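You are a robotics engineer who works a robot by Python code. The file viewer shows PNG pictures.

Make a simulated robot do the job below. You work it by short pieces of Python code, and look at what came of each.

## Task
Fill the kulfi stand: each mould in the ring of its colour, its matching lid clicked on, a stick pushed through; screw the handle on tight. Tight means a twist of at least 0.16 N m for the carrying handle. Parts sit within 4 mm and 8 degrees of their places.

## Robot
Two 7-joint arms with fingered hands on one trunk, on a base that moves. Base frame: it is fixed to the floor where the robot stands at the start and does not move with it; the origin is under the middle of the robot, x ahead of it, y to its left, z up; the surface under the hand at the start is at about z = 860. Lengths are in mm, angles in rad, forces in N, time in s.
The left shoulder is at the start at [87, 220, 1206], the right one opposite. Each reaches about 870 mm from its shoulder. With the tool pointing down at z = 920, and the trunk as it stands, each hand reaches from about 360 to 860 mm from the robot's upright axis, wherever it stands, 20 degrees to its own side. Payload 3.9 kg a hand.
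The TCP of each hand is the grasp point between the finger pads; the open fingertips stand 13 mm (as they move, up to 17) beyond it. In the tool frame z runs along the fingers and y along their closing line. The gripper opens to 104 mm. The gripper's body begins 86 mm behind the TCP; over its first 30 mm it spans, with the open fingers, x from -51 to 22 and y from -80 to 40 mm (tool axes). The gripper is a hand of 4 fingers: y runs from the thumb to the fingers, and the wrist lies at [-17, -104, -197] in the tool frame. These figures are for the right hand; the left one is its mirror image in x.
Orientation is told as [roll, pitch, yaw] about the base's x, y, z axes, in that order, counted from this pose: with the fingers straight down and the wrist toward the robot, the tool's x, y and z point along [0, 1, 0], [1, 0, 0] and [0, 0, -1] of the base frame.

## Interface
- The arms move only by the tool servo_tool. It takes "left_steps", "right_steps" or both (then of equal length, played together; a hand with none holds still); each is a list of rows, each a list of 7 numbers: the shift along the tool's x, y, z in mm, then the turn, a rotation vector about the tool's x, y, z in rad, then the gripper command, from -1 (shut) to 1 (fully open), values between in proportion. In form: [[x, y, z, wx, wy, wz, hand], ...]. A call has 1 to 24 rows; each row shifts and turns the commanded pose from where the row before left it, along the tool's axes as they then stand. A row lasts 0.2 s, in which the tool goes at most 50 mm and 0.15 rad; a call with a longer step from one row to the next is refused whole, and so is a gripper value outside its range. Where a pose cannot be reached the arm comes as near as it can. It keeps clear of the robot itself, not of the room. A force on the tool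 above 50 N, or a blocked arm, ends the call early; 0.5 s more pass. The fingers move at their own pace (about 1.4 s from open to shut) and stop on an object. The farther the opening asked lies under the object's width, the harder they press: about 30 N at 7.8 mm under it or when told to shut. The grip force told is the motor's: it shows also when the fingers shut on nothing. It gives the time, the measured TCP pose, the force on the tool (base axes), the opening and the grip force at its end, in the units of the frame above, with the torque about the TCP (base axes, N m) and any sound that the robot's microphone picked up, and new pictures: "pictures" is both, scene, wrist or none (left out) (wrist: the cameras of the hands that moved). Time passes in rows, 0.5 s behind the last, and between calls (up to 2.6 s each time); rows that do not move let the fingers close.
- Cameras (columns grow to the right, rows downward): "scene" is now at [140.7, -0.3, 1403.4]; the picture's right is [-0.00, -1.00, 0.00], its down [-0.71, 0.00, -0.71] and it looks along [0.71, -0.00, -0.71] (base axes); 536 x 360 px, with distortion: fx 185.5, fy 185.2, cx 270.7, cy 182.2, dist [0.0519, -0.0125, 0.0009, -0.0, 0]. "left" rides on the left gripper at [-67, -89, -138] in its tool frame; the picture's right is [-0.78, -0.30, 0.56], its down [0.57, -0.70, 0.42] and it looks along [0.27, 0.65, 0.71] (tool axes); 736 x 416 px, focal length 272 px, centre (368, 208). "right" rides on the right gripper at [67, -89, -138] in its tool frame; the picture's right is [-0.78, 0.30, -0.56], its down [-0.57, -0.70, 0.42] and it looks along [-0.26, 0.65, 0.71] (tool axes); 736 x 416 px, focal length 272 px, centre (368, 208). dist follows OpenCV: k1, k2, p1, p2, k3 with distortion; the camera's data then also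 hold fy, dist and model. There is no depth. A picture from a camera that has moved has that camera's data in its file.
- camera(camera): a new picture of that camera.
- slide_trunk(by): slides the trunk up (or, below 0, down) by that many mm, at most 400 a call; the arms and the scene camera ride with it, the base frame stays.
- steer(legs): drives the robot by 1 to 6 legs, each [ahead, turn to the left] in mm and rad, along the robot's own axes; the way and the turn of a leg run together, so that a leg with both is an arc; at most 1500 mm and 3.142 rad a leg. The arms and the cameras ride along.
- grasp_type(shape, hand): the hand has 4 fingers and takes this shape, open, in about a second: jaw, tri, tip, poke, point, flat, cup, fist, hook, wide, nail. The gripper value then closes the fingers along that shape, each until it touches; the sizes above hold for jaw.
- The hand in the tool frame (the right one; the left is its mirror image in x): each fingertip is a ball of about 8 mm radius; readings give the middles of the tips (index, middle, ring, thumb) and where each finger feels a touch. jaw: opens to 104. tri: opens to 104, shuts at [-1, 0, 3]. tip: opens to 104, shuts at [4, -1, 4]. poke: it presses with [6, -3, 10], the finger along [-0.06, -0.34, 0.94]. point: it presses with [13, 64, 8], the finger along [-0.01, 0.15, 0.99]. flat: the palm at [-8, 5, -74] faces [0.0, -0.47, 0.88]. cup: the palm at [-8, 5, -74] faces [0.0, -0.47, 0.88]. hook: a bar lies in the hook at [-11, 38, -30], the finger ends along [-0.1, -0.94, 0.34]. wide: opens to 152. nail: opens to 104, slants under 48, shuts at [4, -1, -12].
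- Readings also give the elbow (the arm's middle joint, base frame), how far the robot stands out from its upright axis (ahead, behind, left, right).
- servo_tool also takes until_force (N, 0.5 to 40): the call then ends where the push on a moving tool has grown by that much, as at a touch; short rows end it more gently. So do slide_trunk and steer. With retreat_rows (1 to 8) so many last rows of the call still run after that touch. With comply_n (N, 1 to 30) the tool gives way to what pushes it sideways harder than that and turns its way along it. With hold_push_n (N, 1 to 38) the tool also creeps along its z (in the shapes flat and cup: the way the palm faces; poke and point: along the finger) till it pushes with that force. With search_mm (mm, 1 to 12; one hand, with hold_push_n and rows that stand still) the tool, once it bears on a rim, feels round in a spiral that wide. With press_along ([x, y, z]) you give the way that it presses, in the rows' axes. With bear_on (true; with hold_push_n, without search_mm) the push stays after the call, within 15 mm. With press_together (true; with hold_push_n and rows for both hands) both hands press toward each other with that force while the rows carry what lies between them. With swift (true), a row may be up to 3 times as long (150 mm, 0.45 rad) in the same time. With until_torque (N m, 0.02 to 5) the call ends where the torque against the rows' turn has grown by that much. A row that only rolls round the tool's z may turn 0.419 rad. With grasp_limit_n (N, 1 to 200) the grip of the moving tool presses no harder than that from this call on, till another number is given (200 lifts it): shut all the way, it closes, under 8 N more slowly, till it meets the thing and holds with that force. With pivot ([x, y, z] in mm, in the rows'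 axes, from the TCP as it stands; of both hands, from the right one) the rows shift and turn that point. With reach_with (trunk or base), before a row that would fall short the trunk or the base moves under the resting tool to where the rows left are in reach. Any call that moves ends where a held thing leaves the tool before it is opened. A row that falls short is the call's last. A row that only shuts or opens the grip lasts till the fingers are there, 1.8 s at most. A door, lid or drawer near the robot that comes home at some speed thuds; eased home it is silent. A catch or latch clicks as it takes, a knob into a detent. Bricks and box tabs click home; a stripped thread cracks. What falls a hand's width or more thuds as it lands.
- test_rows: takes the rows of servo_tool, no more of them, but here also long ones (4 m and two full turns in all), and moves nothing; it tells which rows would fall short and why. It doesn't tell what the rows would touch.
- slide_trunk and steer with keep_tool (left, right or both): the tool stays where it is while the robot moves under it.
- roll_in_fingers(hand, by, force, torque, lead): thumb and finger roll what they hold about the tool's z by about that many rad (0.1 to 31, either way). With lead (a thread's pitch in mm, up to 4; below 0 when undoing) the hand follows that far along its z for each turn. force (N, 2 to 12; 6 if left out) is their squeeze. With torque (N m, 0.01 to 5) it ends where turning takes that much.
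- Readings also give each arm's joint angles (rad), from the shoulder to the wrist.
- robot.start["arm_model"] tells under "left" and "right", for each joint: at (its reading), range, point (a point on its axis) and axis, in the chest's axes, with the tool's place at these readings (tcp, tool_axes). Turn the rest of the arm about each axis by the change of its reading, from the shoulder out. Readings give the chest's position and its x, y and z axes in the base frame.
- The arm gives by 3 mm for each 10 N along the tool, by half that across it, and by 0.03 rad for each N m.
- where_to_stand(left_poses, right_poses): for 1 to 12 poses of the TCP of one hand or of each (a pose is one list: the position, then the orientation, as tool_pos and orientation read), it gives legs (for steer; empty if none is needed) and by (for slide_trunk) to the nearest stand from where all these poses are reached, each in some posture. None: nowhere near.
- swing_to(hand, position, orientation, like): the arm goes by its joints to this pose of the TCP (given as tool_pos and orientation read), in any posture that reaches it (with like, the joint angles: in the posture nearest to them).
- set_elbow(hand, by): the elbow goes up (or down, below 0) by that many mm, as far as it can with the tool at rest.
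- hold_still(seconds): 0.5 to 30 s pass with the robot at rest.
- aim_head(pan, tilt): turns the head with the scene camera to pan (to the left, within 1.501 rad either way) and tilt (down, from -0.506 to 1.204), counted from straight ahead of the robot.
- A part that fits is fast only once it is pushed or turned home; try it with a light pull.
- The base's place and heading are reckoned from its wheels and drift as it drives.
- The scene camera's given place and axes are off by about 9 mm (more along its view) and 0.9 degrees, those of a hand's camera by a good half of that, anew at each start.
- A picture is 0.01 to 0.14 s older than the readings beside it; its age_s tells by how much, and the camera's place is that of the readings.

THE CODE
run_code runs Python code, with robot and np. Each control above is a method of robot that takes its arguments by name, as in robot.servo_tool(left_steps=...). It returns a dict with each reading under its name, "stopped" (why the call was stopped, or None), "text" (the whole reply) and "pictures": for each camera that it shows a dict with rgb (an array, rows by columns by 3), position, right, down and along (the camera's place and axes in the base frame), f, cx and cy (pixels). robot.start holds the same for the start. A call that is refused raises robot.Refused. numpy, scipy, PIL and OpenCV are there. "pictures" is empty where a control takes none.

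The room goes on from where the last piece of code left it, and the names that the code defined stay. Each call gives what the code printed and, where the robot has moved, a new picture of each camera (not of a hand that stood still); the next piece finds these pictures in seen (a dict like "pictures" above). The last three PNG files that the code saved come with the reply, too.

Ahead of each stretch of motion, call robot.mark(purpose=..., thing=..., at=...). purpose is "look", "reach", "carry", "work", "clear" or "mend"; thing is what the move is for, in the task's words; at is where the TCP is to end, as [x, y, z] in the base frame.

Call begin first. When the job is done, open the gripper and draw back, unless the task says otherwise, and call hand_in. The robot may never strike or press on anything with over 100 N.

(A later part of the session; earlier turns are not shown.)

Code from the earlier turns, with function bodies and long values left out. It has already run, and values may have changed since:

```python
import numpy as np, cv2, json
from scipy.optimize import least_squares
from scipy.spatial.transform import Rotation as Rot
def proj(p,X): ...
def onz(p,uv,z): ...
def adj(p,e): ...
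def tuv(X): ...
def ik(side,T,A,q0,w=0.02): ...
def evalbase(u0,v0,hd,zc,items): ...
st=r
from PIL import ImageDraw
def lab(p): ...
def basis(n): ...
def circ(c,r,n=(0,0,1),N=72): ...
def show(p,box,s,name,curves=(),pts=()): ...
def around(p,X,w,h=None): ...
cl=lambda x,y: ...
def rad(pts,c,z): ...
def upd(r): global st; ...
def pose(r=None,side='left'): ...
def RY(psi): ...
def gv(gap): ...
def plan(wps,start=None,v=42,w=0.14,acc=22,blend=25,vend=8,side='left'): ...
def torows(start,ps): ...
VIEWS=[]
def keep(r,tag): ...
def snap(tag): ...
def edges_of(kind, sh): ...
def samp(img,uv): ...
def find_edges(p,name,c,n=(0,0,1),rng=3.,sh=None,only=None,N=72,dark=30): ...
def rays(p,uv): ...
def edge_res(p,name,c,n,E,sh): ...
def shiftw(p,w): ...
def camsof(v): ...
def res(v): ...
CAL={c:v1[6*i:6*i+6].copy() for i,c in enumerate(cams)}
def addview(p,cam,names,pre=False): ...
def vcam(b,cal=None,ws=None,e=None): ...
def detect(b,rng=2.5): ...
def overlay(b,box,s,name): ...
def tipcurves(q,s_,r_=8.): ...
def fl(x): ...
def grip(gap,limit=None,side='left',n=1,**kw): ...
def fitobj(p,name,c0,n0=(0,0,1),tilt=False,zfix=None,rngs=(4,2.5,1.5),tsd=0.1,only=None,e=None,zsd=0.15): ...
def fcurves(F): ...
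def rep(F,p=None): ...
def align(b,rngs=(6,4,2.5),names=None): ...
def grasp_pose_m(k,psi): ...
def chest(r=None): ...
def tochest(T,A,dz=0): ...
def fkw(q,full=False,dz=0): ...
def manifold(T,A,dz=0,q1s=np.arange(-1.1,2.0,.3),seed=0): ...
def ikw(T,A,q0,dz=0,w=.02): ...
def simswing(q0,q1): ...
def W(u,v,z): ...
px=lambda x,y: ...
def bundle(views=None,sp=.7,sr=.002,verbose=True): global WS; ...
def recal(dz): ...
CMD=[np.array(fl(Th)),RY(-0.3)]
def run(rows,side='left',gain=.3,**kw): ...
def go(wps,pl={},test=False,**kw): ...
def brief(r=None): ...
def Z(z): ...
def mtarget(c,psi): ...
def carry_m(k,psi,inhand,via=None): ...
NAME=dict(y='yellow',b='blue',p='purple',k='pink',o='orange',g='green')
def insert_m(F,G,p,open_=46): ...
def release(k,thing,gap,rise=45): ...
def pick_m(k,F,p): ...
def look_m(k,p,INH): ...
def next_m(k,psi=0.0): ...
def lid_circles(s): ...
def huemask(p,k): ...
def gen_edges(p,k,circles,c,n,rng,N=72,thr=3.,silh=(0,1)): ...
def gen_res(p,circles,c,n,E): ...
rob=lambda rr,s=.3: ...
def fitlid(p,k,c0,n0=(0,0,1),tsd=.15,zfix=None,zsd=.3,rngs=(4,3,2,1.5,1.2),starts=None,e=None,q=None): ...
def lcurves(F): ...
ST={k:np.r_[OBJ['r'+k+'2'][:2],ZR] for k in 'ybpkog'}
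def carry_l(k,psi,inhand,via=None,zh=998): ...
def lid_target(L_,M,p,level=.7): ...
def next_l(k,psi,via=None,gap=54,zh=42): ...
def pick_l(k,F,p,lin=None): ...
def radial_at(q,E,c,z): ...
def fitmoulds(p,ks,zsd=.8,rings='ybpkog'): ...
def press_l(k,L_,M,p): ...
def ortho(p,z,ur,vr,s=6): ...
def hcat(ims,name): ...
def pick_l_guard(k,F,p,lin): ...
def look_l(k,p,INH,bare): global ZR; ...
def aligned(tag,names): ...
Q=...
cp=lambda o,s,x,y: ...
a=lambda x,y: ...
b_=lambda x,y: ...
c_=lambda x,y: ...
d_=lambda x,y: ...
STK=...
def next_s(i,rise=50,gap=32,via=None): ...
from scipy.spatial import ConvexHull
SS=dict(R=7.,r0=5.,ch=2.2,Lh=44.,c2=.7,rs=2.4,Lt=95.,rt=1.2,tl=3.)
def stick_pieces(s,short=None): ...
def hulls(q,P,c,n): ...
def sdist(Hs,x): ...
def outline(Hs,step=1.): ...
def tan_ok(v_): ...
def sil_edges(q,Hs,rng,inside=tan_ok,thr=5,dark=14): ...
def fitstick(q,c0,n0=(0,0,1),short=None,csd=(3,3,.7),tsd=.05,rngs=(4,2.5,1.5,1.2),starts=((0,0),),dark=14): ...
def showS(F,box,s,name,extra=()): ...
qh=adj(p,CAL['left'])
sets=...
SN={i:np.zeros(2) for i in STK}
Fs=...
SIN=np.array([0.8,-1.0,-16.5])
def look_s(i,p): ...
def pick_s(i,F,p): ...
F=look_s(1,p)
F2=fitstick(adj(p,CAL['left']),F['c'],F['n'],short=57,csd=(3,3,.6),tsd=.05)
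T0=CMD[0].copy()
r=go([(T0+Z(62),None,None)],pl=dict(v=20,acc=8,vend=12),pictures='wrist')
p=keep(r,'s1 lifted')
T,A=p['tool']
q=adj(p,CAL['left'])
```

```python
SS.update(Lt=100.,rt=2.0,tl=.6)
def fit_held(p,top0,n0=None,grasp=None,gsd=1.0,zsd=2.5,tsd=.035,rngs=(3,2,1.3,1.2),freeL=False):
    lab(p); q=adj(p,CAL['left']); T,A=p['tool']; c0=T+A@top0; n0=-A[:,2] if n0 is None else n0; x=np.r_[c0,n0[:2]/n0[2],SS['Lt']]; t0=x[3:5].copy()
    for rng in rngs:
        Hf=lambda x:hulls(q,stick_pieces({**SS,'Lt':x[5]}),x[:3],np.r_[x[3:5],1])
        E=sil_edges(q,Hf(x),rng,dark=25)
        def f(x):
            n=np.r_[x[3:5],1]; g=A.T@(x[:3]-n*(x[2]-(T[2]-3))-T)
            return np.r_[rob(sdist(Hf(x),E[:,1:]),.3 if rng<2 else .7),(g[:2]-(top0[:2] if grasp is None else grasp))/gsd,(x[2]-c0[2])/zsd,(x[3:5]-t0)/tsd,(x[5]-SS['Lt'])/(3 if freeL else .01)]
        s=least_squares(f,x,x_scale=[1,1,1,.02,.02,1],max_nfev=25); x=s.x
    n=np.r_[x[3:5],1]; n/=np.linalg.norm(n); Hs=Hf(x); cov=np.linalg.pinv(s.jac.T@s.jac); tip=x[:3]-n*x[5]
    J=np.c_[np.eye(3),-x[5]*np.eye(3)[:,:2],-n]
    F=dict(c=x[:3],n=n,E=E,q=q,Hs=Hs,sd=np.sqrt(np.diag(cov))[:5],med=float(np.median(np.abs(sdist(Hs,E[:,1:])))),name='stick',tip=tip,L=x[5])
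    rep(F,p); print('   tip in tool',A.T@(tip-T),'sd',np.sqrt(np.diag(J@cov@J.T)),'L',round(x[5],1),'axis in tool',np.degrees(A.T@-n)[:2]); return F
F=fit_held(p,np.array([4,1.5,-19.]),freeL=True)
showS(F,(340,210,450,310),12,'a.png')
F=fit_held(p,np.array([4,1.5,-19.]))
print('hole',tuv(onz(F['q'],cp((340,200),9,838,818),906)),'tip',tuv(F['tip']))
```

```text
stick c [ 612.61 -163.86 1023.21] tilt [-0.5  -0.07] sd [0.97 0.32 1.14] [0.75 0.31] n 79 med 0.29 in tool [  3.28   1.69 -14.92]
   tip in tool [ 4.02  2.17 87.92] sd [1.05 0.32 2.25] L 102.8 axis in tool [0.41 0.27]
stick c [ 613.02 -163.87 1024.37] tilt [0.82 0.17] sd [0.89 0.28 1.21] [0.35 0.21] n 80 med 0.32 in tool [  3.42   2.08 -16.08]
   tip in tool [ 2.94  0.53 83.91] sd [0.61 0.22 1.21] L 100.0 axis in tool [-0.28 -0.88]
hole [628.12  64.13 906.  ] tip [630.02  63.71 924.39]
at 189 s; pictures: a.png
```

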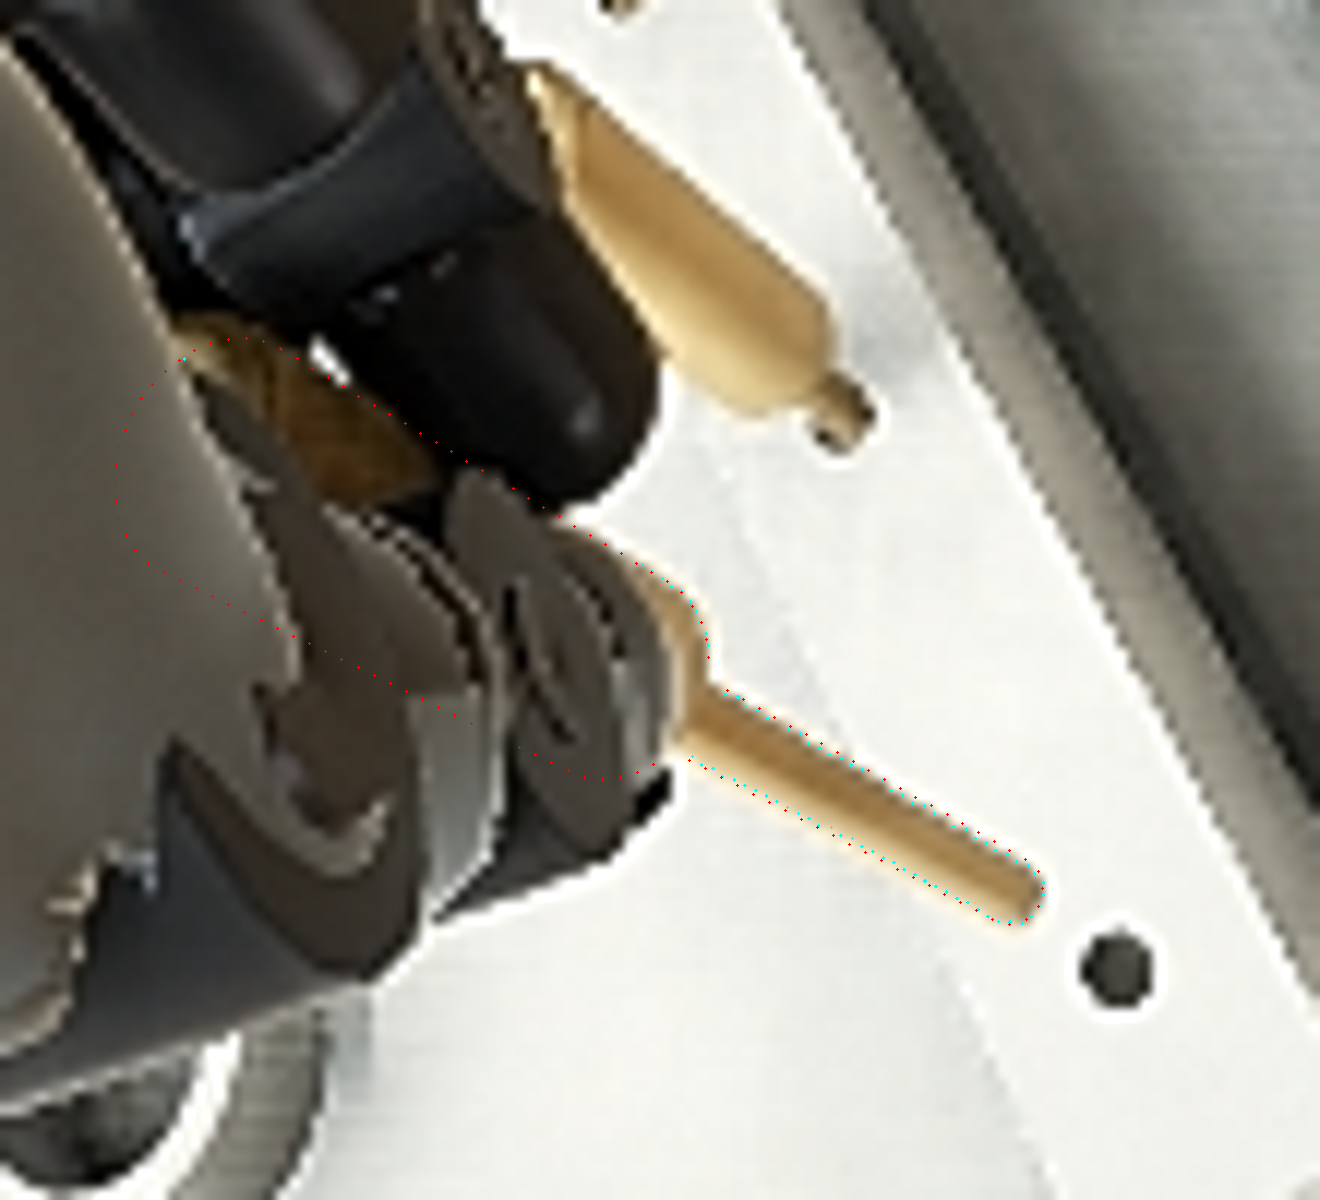

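```python
ZL=950.05
ST['p'][:2]+=[1.2,-.8]
def carry_s(k,tip_in,psi=0.,via=None,zc=1062,lift=None,h=9):
    A=RY(psi); T0=CMD[0].copy(); Tt=np.r_[ST[k][:2],ZL+5.1+h]-A@tip_in
    robot.mark(purpose="carry",thing="stick to the "+NAME[k]+" lid",at=fl(Tt-Z(h+55)))
    d=np.r_[(Tt-T0)[:2],0]; d/=np.linalg.norm(d)
    wp=([(T0+Z(lift),None,None)] if lift else [])+(via or [(np.r_[(T0+d*60)[:2],zc],None,None)])+[(np.r_[(Tt-d*15)[:2],zc],A,None),(Tt,A,None)]
    pl=dict(blend=([12] if lift else [])+[35]*(len(via or [1]))+[12],acc=12,vend=5)
    if not go(wp,pl=pl,test=True): return None
    r=go(wp,pl=pl,pictures='wrist'); brief(); return keep(r,'stick over '+k)
def look_hole(k,p):
    Ls={}
    for j in 'ybpkog':
        uv=proj(adj(p,CAL['left']),ST[j])[0]
        if j==k or (j not in DONE and 440<uv[0]<700 and 30<uv[1]<390):
            Fj=fitlid(p,j,np.r_[ST[j][:2],ZL],tsd=.01,zfix=ZL,zsd=1.)
            if Fj: rep(Fj); Ls[j]=Fj
    z=np.average([F_['c'][2] for F_ in Ls.values()],weights=[1/F_['sd'][2]**2 for F_ in Ls.values()])
    G=fitlid(p,k,Ls[k]['c'],tsd=.01,zfix=z,zsd=.15,rngs=(1.5,1.2)); rep(G); return G
DONE=[]
TIP_IN=np.array([2.5,0.,82.5])
p=carry_s('p',TIP_IN)
G=look_hole('p',p); F=fit_held(p,np.array([3.7,1.5,-17.5]),zsd=1.)
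print('tip - hole',F['tip']-G['c']-Z(5.1))
showS(F,(370,230,480,340),10,'a.png',lcurves(G))
```

```text
17 every row is in reach
t 192.7 | pos [ 857.   270.4 1045.9] -cmd [ 1.6 -0.2 -0.5] rp [0.002, 0.003] psi 0.002 | F [0.2, 0.1, 0.5] T [-0.03, 0.03, -0.02] | gap 5.0 grip 12.0 | q [0.2, 1.1, 0.5, 1.42, 0.98, -1.46, -0.09] elb [ 305.  457. 1089.] chest 1198.7
    tips [[-7.2, 4.7, 2.7], [11.1, 9.9, 3.3], [30.2, -4.1, -64.5], [0.5, -10.1, 1.6]] touch [[-2.3, 3.7, 3.0], [7.2, 7.2, 2.9], None, [1.9, -4.0, 1.8]]
ly c [876.35 154.11 950.04] tilt [-0.07 -0.06] sd [0.27 0.21 0.53] [0.35 0.38] n 152 med 0.12
lb c [762.57 197.94 950.86] tilt [-0.06 -0.01] sd [0.04 0.12 0.44] [0.4  0.38] n 105 med 0.10
lp c [857.49 272.71 950.39] tilt [-0.03 -0.03] sd [0.21 0.08 0.49] [0.36 0.42] n 140 med 0.10
lk c [805.61 143.42 950.16] tilt [ 0.06 -0.05] sd [0.09 0.18 0.42] [0.34 0.34] n 147 med 0.12
lo c [787.92 263.74 949.87] tilt [-0.17  0.24] sd [0.13 0.08 0.61] [0.46 0.48] n 90 med 0.16
lp c [857.51 272.72 950.33] tilt [-0.04 -0.03] sd [0.08 0.07 0.14] [0.35 0.42] n 140 med 0.10
stick c [ 859.1   271.87 1063.07] tilt [-0.08 -2.65] sd [0.87 0.33 0.88] [0.52 0.22] n 45 med 0.06 in tool [  2.15   1.39 -17.17]
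   tip in tool [ 6.33  0.18 82.74] sd [0.51 0.17 0.88] L 100.0 axis in tool [ 2.39 -0.69]
tip - hole [1.72 3.79 7.74]
at 193 s; pictures: scene, left, a.png
```

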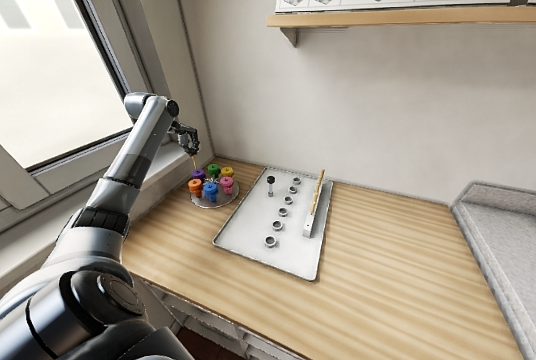

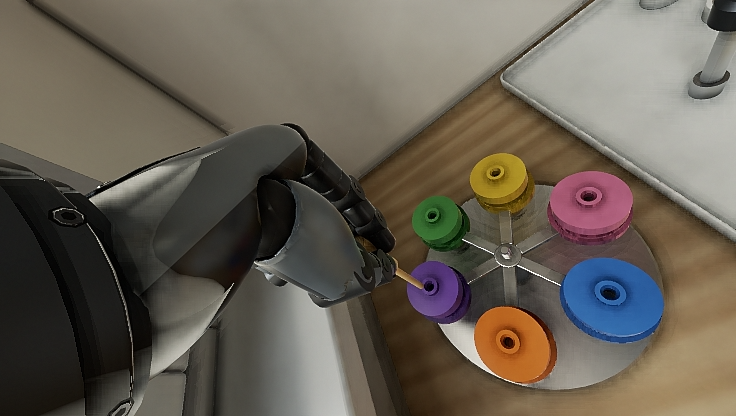

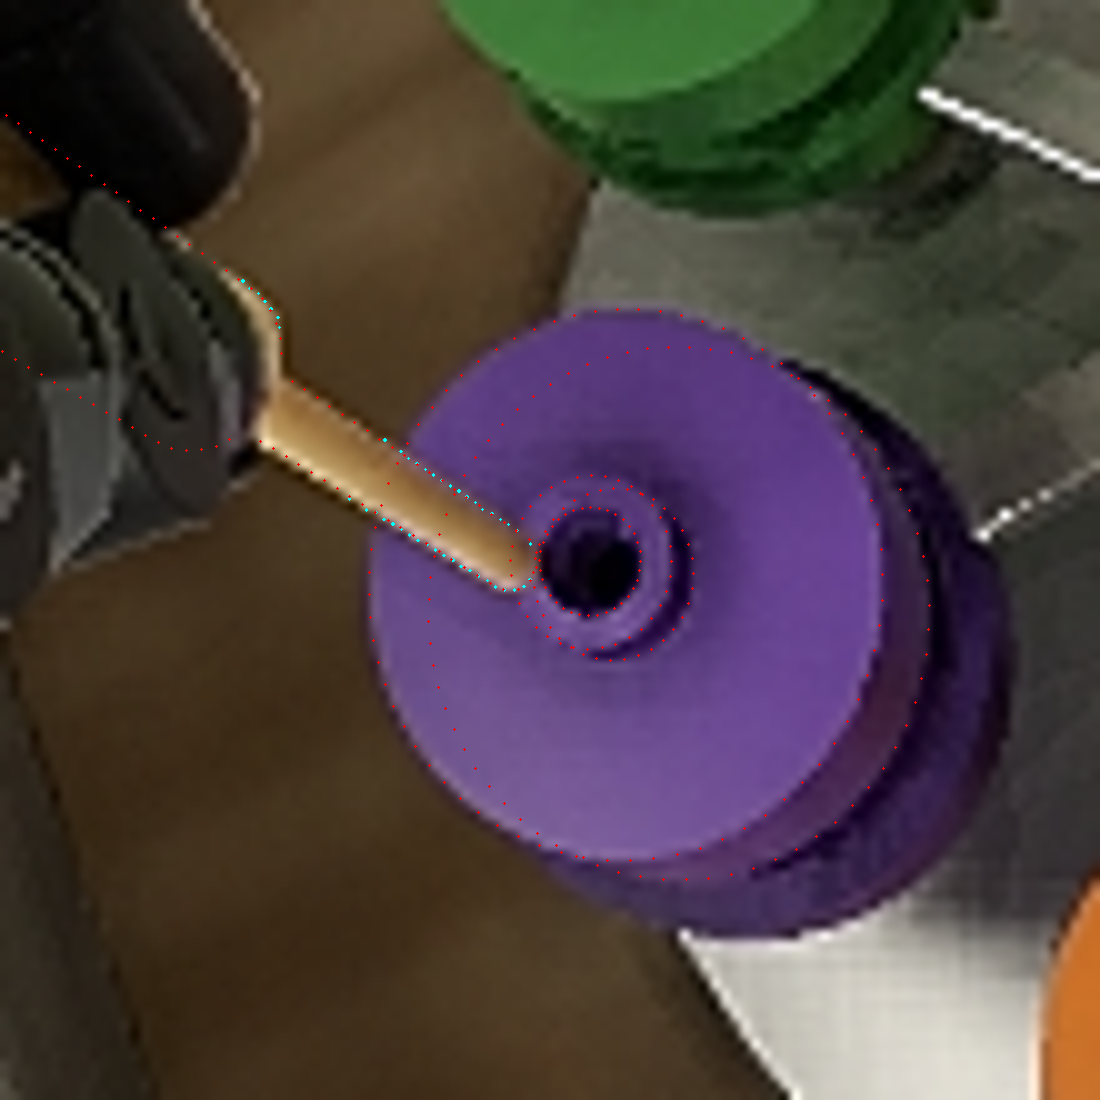

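```python
p2=snap('stick over p b'); F2=fit_held(p2,np.array([3.7,1.5,-17.5]),n0=F['n'],zsd=1.); print(F2['tip']-F['tip'])
def aim(F,G,p,level=1.):
    T,A=p['tool']; Rl=Rot.from_rotvec(level*np.cross(F['n'],[0,0,1])).as_matrix()
    Tt=G['c']+Z(5.1)-Rl@(F['tip']-T)
    return Tt+(CMD[0]-T)*0.8,Rl@CMD[1]
if np.linalg.norm(F2['tip']-F['tip'])<1:
    Tt,A=aim(F2,G,p2)
    r=go([(Tt+Z(4),A,None),(Tt+Z(1.5),None,None)],pl=dict(v=5,acc=5,vend=2,blend=2),pictures='wrist'); brief(); p=keep(r,'tip at p')
    G=look_hole('p',p); F=fit_held(p,np.array([3.7,1.5,-17.5]),n0=np.array([0,0,1.]),zsd=1.)
    print('tip - hole',F['tip']-G['c']-Z(5.1))
    showS(F,(370,230,480,340),10,'a.png',lcurves(G))
```

```text
stick c [ 859.3   271.87 1063.14] tilt [ 0.03 -2.66] sd [1.01 0.33 0.92] [0.63 0.22] n 39 med 0.05 in tool [  2.22   1.58 -17.24]
   tip in tool [ 6.35  0.19 82.66] sd [0.52 0.17 0.92] L 100.0 axis in tool [ 2.36 -0.79]
[0.01 0.01 0.07]
t 193.5 | pos [ 856.   270.7 1039.5] -cmd [ 1.4  0.1 -0.5] rp [-0.046, -0.018] psi -0.001 | F [-0.1, 0.2, 0.4] T [-0.03, 0.01, -0.04] | gap 5.0 grip 11.8 | q [0.19, 1.08, 0.53, 1.41, 1.0, -1.46, -0.1] elb [ 304.  455. 1080.] chest 1198.7
    tips [[-7.2, 4.7, 2.7], [11.1, 9.9, 3.3], [30.2, -4.1, -64.5], [0.5, -10.1, 1.6]] touch [[-2.4, 3.6, 2.5], [8.0, 7.3, 2.8], None, [2.1, -4.2, 2.3]]
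ly c [875.49 154.57 949.76] tilt [ 0.03 -0.21] sd [0.27 0.23 0.52] [0.34 0.38] n 154 med 0.10
lb c [761.92 198.13 949.91] tilt [-0.15  0.2 ] sd [0.04 0.12 0.39] [0.38 0.34] n 108 med 0.11
lp c [856.72 272.9  949.77] tilt [ 0.04 -0.1 ] sd [0.21 0.08 0.5 ] [0.35 0.41] n 138 med 0.11
lk c [804.91 143.71 949.61] tilt [ 0.08 -0.16] sd [0.1  0.2  0.42] [0.33 0.32] n 151 med 0.11
lo c [787.12 263.93 949.59] tilt [-0.06  0.15] sd [0.12 0.07 0.54] [0.44 0.47] n 93 med 0.14
lp c [856.74 272.9  949.74] tilt [ 0.04 -0.1 ] sd [0.08 0.07 0.15] [0.34 0.41] n 138 med 0.11
stick c [ 858.43  273.29 1056.48] tilt [0.99 0.48] sd [1.09 0.39 0.86] [1.61 0.43] n 52 med 0.10 in tool [  2.5    1.65 -17.08]
   tip in tool [ 5.71 -1.46 82.82] sd [1.96 0.41 0.86] L 100.0 axis in tool [ 1.84 -1.78]
tip - hole [-0.03 -0.45  1.66]
at 194 s; pictures: scene, left, a.png
```

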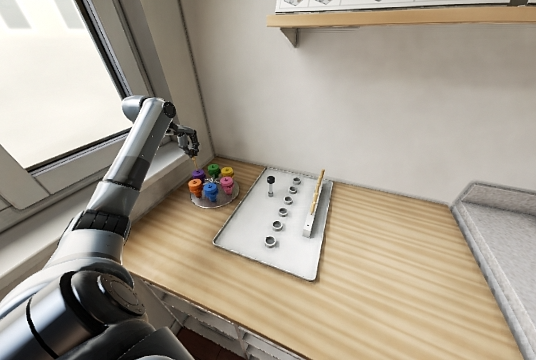

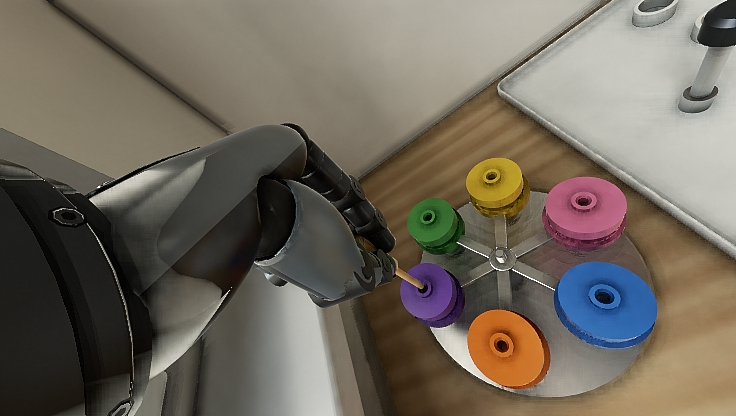

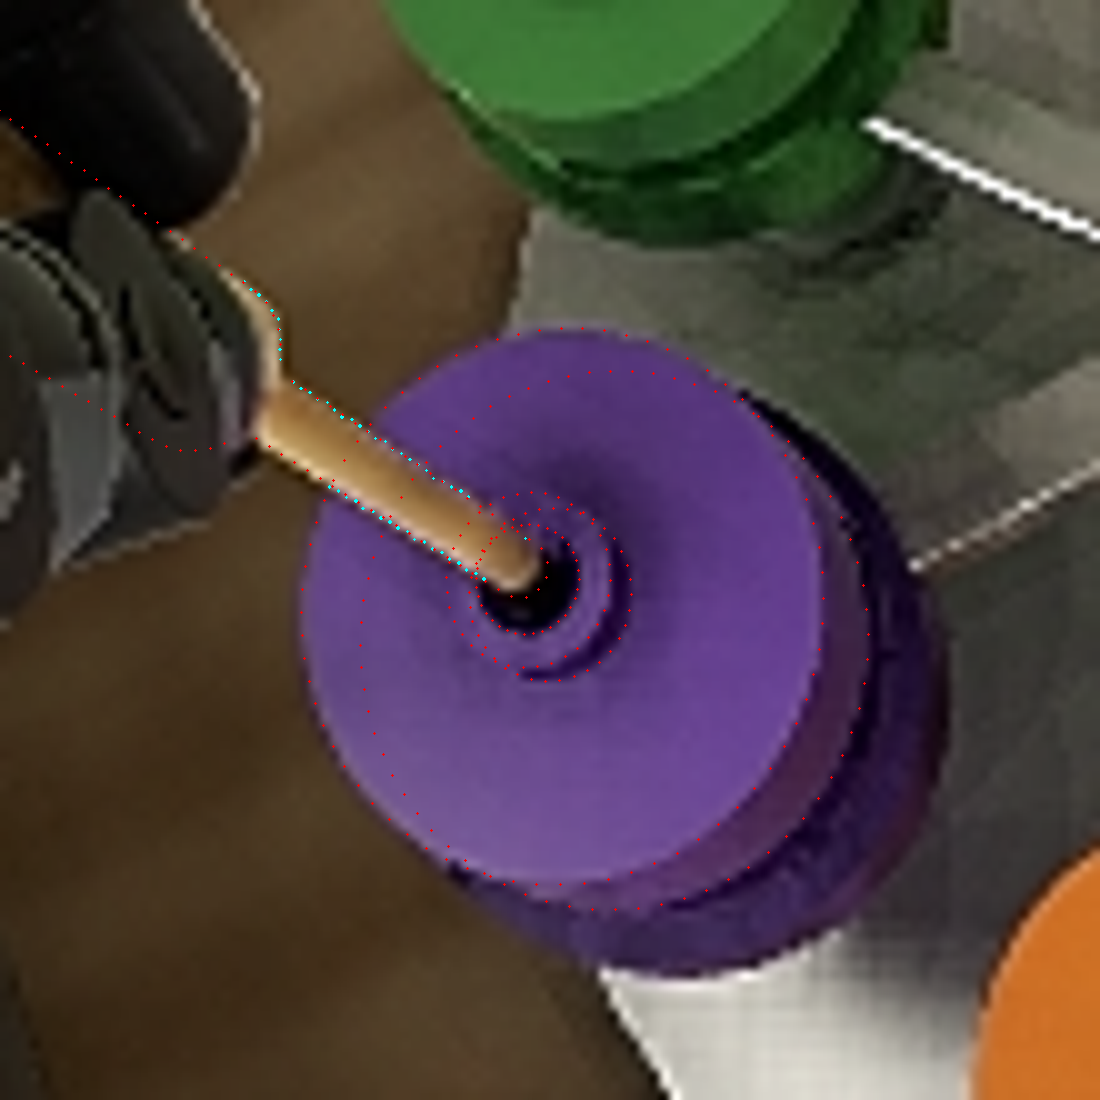

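```python
robot.mark(purpose="work",thing="stick, push it through the purple lid",at=fl(CMD[0]-Z(58)))
T0=CMD[0].copy(); z0=Tt[2]
r=go([(T0-Z(66),None,None)],pl=dict(v=5,acc=4,vend=5),until_force=7,pictures='wrist'); brief(); p=keep(r,'stick in p')
print('depth',z0-pose()[0][2])
show(p,(340,200,470,330),8,'a.png')
```

```text
t 197.1 | pos [854.3 272.4 981. ] -cmd [-0.3  1.8  0.8] rp [-0.044, -0.023] psi 0.0 | F [0.3, -0.8, 2.6] T [0.01, -0.06, 0.0] | gap 5.5 grip 11.4 | q [0.13, 0.99, 0.52, 1.41, 0.96, -1.35, -0.14] elb [ 292.  445. 1056.] chest 1198.3
    tips [[-7.2, 4.7, 2.7], [11.1, 9.9, 3.3], [30.2, -4.1, -64.5], [0.5, -10.1, 1.6]] touch [[-2.1, 4.4, 3.6], [7.8, 6.9, 4.5], None, [2.3, -4.6, 1.8]]
    STOP stopped in row 14 (left hand): the force on the tool changed by as much as was asked; the commanded pose now l
depth 57.69790206015455
at 197 s; pictures: scene, left, a.png
```

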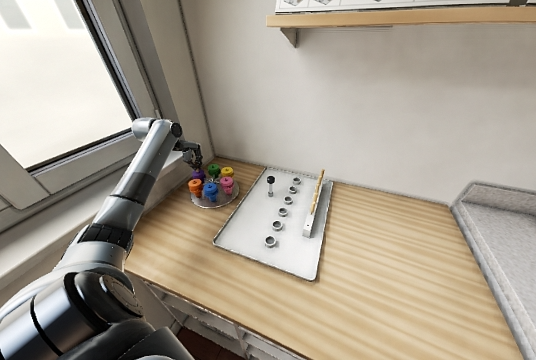

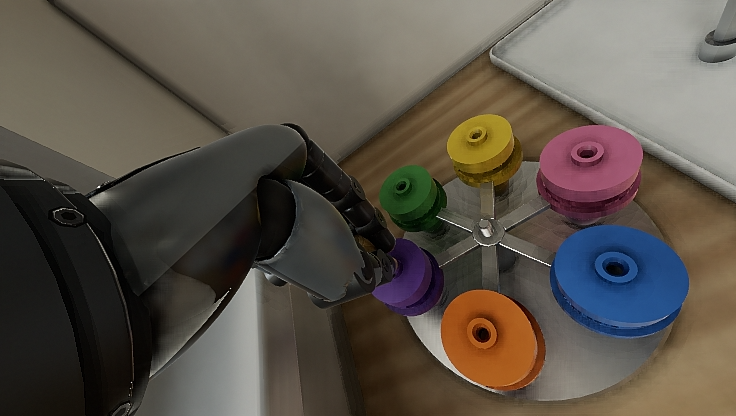

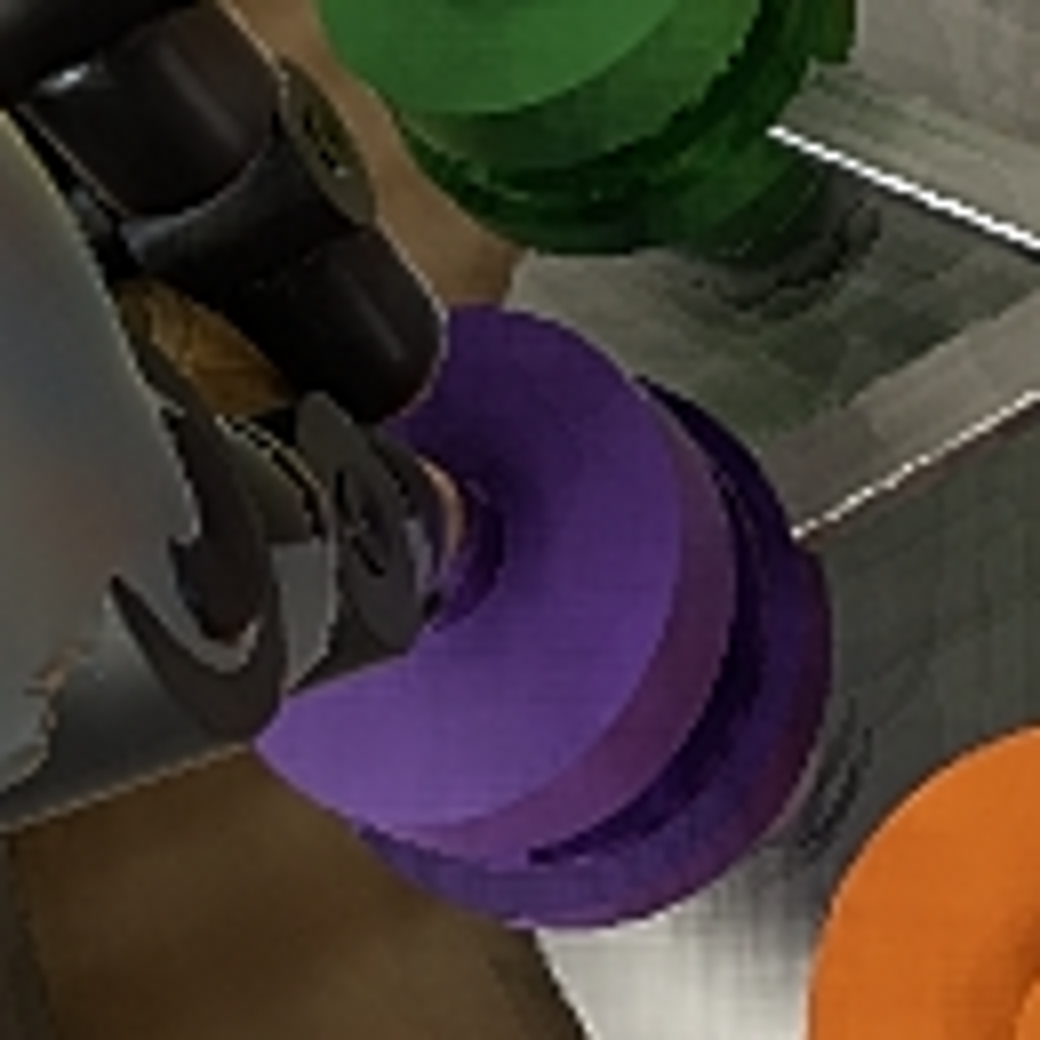

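```python
release('p','stick in the purple mould',28); DONE.append('p')
SIN=np.array([2.3,0.3,-16.5])
p=next_s(2,rise=48)
F=look_s(2,p); showS(F,(340,200,470,330),6,'b.png')
if np.linalg.norm((F['c']-STK[2])[:2])<3:
    p=pick_s(2,F,p)
    if p is not None and 3<st['left_finger_gap']<12:
        TIP_IN=np.array([4,0.,82.5])
        p=carry_s('g',TIP_IN,lift=58,via=[(W(690,110,1062),None,None)])
        G=look_hole('g',p); F=fit_held(p,np.array([3.3,1.5,-17.3]),zsd=1.,rngs=(5,3,2,1.3,1.2))
        print('tip - hole',F['tip']-G['c']-Z(5.1))
        showS(F,(370,230,480,340),10,'a.png',lcurves(G))
```

```text
t 198.6 | pos [855.  271.5 979.3] -cmd [ 0.4  0.9 -0.9] rp [-0.049, -0.015] psi 0.001 | F [0.16, -0.13, 1.01] T [0.01, 0.01, -0.01] | gap 24.9 grip 0.1 | q [0.13, 0.99, 0.51, 1.41, 0.96, -1.36, -0.14] elb [ 293.  445. 1057.] chest 1197.8
16 every row is in reach
t 201.9 | pos [ 657.9 -182.7  993. ] -cmd [-1.   0.4 -1.1] rp [0.002, 0.002] psi -0.002 | F [-0.6, 0.5, 0.4] T [-0.02, -0.02, 0.0] | gap 28.7 grip 0.0 | q [0.56, 0.62, -0.45, 2.0, 0.34, -1.74, 0.93] elb [ 384.  307. 1010.] chest 1197.8
stick c [ 659.18 -184.65  964.48] tilt [ 0.22 -1.06] sd [0.4  0.12 0.55] [0.36 0.21] n 87 med 0.14 in tool [-1.42  1.95 28.52]
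[ 659.3  -183.29  964.57]
t 203.1 | pos [ 658.3 -185.9  947.5] -cmd [-0.1  0.4 -0.7] rp [0.0, 0.002] psi -0.002 | F [0.1, 1.0, -0.1] T [0.02, 0.0, 0.0] | gap 27.1 grip 0.0 | q [0.49, 0.62, -0.51, 1.97, 0.29, -1.63, 0.96] elb [368. 316. 999.] chest 1197.4
t 204.6 | pos [ 658.4 -185.9  947.5] -cmd [-0.   0.4 -0.7] rp [0.0, 0.002] psi -0.002 | F [-0.1, 0.02, -0.04] T [-0.03, -0.01, 0.01] | gap 5.8 grip 8.9 | q [0.49, 0.62, -0.51, 1.97, 0.29, -1.63, 0.96] elb [368. 316. 999.] chest 1197.4
    tips [[-6.5, 7.5, 2.8], [10.6, 10.4, 4.4], [29.7, -7.1, -57.5], [0.1, -10.2, 2.2]] touch [[-1.1, 3.8, 3.4], [7.3, 6.1, 4.6], None, [2.3, -4.7, 1.3]]
18 every row is in reach
t 208.7 | pos [ 898.2  217.3 1047.2] -cmd [0.3 0.8 0.4] rp [0.0, 0.002] psi -0.002 | F [0.2, -0.5, 0.8] T [0.01, 0.0, -0.01] | gap 3.7 grip 8.0 | q [0.45, 1.07, 0.3, 1.26, 0.89, -1.43, -0.08] elb [ 356.  427. 1096.] chest 1197.4
    tips [[-7.3, 5.0, 3.5], [10.6, 10.4, 4.4], [30.6, -4.6, -64.1], [0.1, -10.2, 2.2]] touch [[-2.8, 2.6, 2.7], [7.9, 5.6, 3.9], None, [1.8, -5.6, 3.1]]
ly c [874.04 154.11 950.76] tilt [-0.1  -0.33] sd [0.15 0.1  0.46] [0.34 0.41] n 142 med 0.12
lk c [803.42 143.32 950.49] tilt [-0.    0.06] sd [0.05 0.12 0.44] [0.4  0.38] n 101 med 0.11
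lg c [898.52 218.9  950.64] tilt [0.09 0.  ] sd [0.22 0.09 0.52] [0.37 0.43] n 135 med 0.13
lg c [898.52 218.9  950.64] tilt [0.09 0.  ] sd [0.09 0.07 0.15] [0.36 0.43] n 135 med 0.13
stick c [ 902.89  219.11 1065.41] tilt [ 2.3  -0.67] sd [0.69 0.27 0.82] [0.48 0.19] n 76 med 0.13 in tool [  3.36   3.7  -18.22]
   tip in tool [ 3.02 -0.27 81.7 ] sd [0.6  0.16 0.82] L 100.0 axis in tool [-0.2  -2.27]
tip - hole [0.35 1.37 9.76]
at 209 s; pictures: scene, left, b.png, a.png
```

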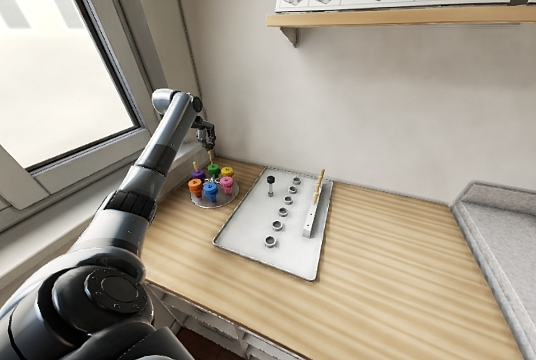

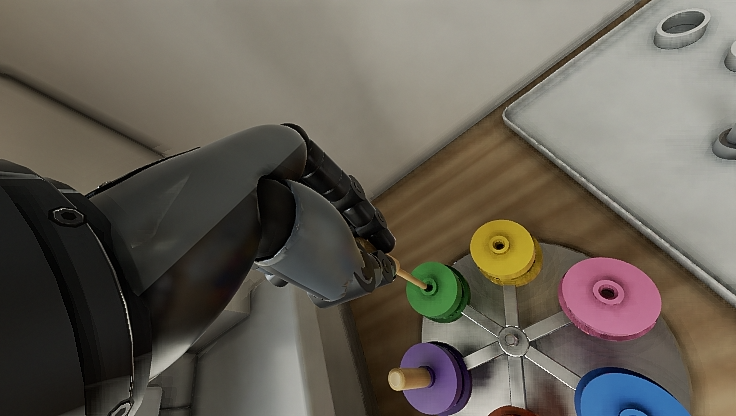

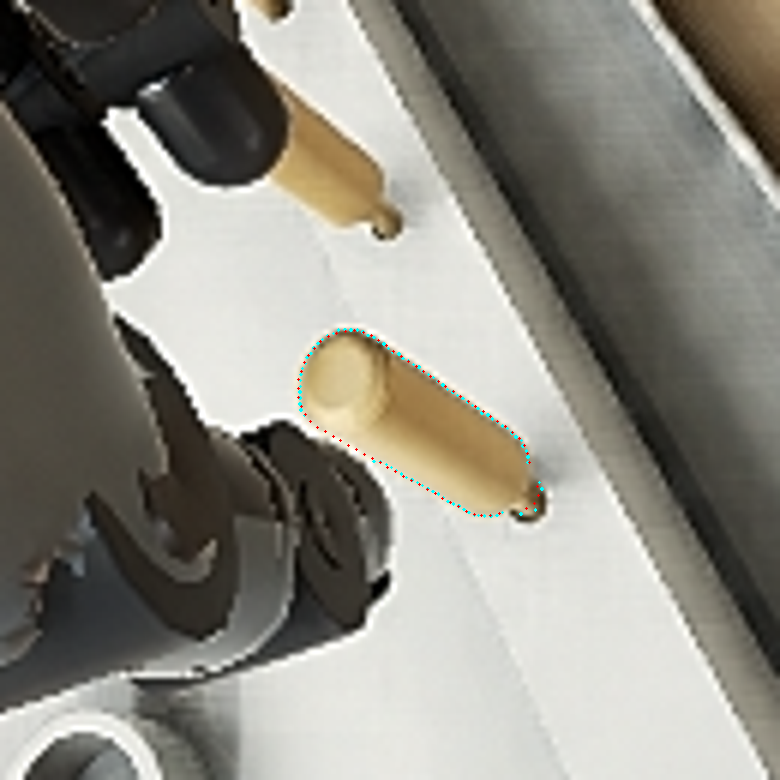

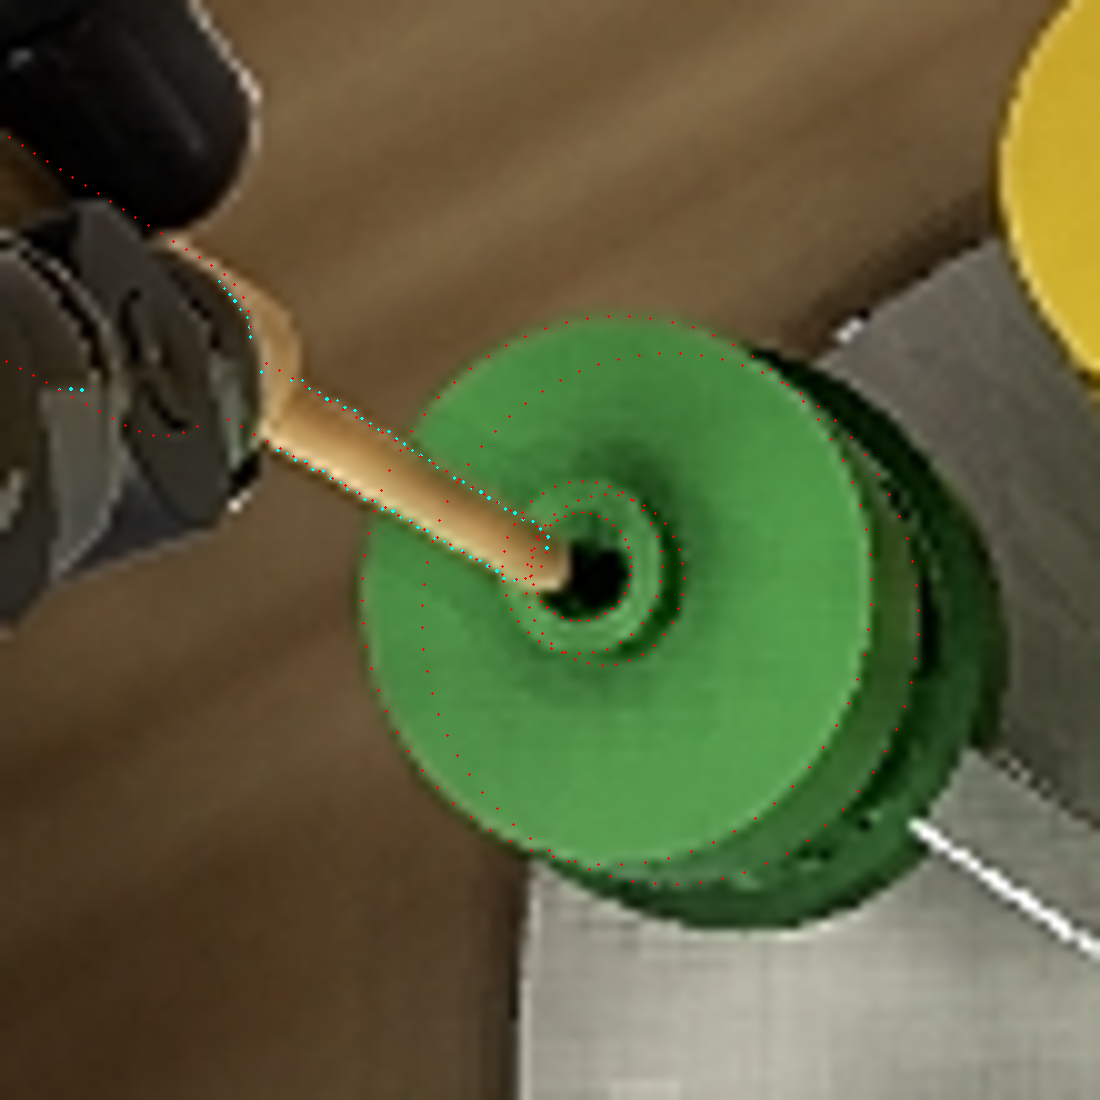

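```python
def sil_edges(q,Hs,rng,inside=tan_ok,thr=5,dark=14,Lmin=30):
    Lb=lab(q); H,W_=Lb.shape[:2]; X,Nn,ids=outline(Hs); out=[]; ts=np.arange(-rng-3,rng+3.01,.25)
    for x,nr,i in zip(X,Nn,ids):
        if not(6<x[0]<W_-7 and 6<x[1]<H-7): continue
        pts=x+np.outer(ts,nr); v_=np.stack([samp(Lb[...,j],pts) for j in range(3)],1); g=np.r_[0,0,np.linalg.norm((v_[4:]-v_[:-4])*[.8,1,1],axis=1),0,0]
        best=None
        for j in range(9,len(g)-9):
            if g[j]<thr or g[j]<g[j-1] or g[j]<g[j+1] or abs(ts[j])>rng: continue
            vi=v_[j-5]; vo=v_[j+7]
            if not inside(vi) or vi[0]<Lmin or vi[2]>.85*vi[0]+5: continue
            if i==0 and vo[0]<dark: continue
            if inside(vo) and vo[2]<.75*vo[0] and vo[0]>vi[0]-8: continue
            sc=g[j]*np.exp(-ts[j]**2/(2*rng**2))
            if best is None or sc>best[0]: best=(sc,j)
        if best is None: continue
        j=best[1]; sl=slice(j-3,j+4); w_=np.clip(g[sl]-0.6*g[j],0,None); e=x+nr*(w_*ts[sl]).sum()/w_.sum(); out.append((i,e[0],e[1]))
    return np.array(out).reshape(-1,3)
def fit_held(p,top0=np.array([3.3,1.5,-17.3]),n0=None,gsd=1.0,zsd=1.,tsd=.06,rngs=(4,2.5,1.5,1.2),starts=((0,0),(.035,0),(-.035,0),(0,.035),(0,-.035))):
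    lab(p); q=adj(p,CAL['left']); T,A=p['tool']; c0=T+A@top0; n0=-A[:,2] if n0 is None else n0; t0=n0[:2]/n0[2]; P=stick_pieces(SS); best=None
    Hf=lambda x:hulls(q,P,x[:3],np.r_[x[3:5],1])
    for dn in starts:
        x=np.r_[c0+np.r_[dn,0]*20,t0+dn]
        for rng in rngs:
            E=sil_edges(q,Hf(x),rng,dark=15)
            if len(E)<10: break
            def f(x):
                n=np.r_[x[3:5],1]; g=A.T@(x[:3]-n*(x[2]-(T[2]-3))-T)
                return np.r_[rob(sdist(Hf(x),E[:,1:]),.35 if rng<2 else .8),(g[:2]-top0[:2])/gsd,(x[2]-c0[2])/zsd,(x[3:5]-t0)/tsd]
            s=least_squares(f,x,x_scale=[1,1,1,.02,.02],max_nfev=15); x=s.x
        if len(E)<10: continue
        sc=np.exp(-(sdist(Hf(x),E[:,1:])/.4)**2).sum()-(s.fun[-5:]**2).sum()*.5
        if best is None or sc>best[0]: best=(sc,x,E,s)
    sc,x,E,s=best; n=np.r_[x[3:5],1]; n/=np.linalg.norm(n); Hs=Hf(x); cov=np.linalg.pinv(s.jac.T@s.jac); tip=x[:3]-n*SS['Lt']; J=np.c_[np.eye(3),-SS['Lt']*np.eye(3)[:,:2]]
    F=dict(c=x[:3],n=n,E=E,q=q,Hs=Hs,sd=np.sqrt(np.diag(cov)),med=float(np.median(np.abs(sdist(Hs,E[:,1:])))),name='stick',tip=tip,tsd=np.sqrt(np.diag(J@cov@J.T)))
    rep(F,p); print('   tip in tool',A.T@(tip-T),'sd',F['tsd'],'axis in tool',np.degrees(A.T@-n)[:2]); return F
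tags={v_['tag']:i for i,v_ in enumerate(VIEWS)}
fit_held(VIEWS[tags['tip at p']]); fit_held(VIEWS[tags['stick over p']])
F=fit_held(p); print('tip - hole',F['tip']-G['c']-Z(5.1))
hcat([showS(F,(370,230,450,310),10,None,lcurves(G)),show(p,(380,335,480,416),8,None)],'a.png')
```

```text
stick c [ 857.85  273.25 1056.34] tilt [0.05 0.34] sd [0.71 0.28 0.84] [0.39 0.23] n 65 med 0.09 in tool [  2.27   1.12 -16.94]
   tip in tool [ 6.28 -0.54 82.96] sd [0.5  0.17 0.84] axis in tool [ 2.3  -0.95]
stick c [ 858.95  271.93 1063.03] tilt [-0.22 -2.65] sd [0.75 0.29 0.85] [0.48 0.22] n 65 med 0.09 in tool [  2.15   1.23 -17.13]
   tip in tool [ 6.42  0.26 82.78] sd [0.58 0.19 0.85] axis in tool [ 2.45 -0.56]
stick c [ 900.06  218.14 1063.68] tilt [ 1.62 -1.09] sd [0.74 0.27 0.77] [0.36 0.19] n 85 med 0.09 in tool [  1.45   1.4  -16.48]
   tip in tool [ 2.21 -1.71 83.47] sd [0.43 0.16 0.77] axis in tool [ 0.44 -1.79]
tip - hole [-1.29  1.14  8.  ]
at 209 s; pictures: a.png
```

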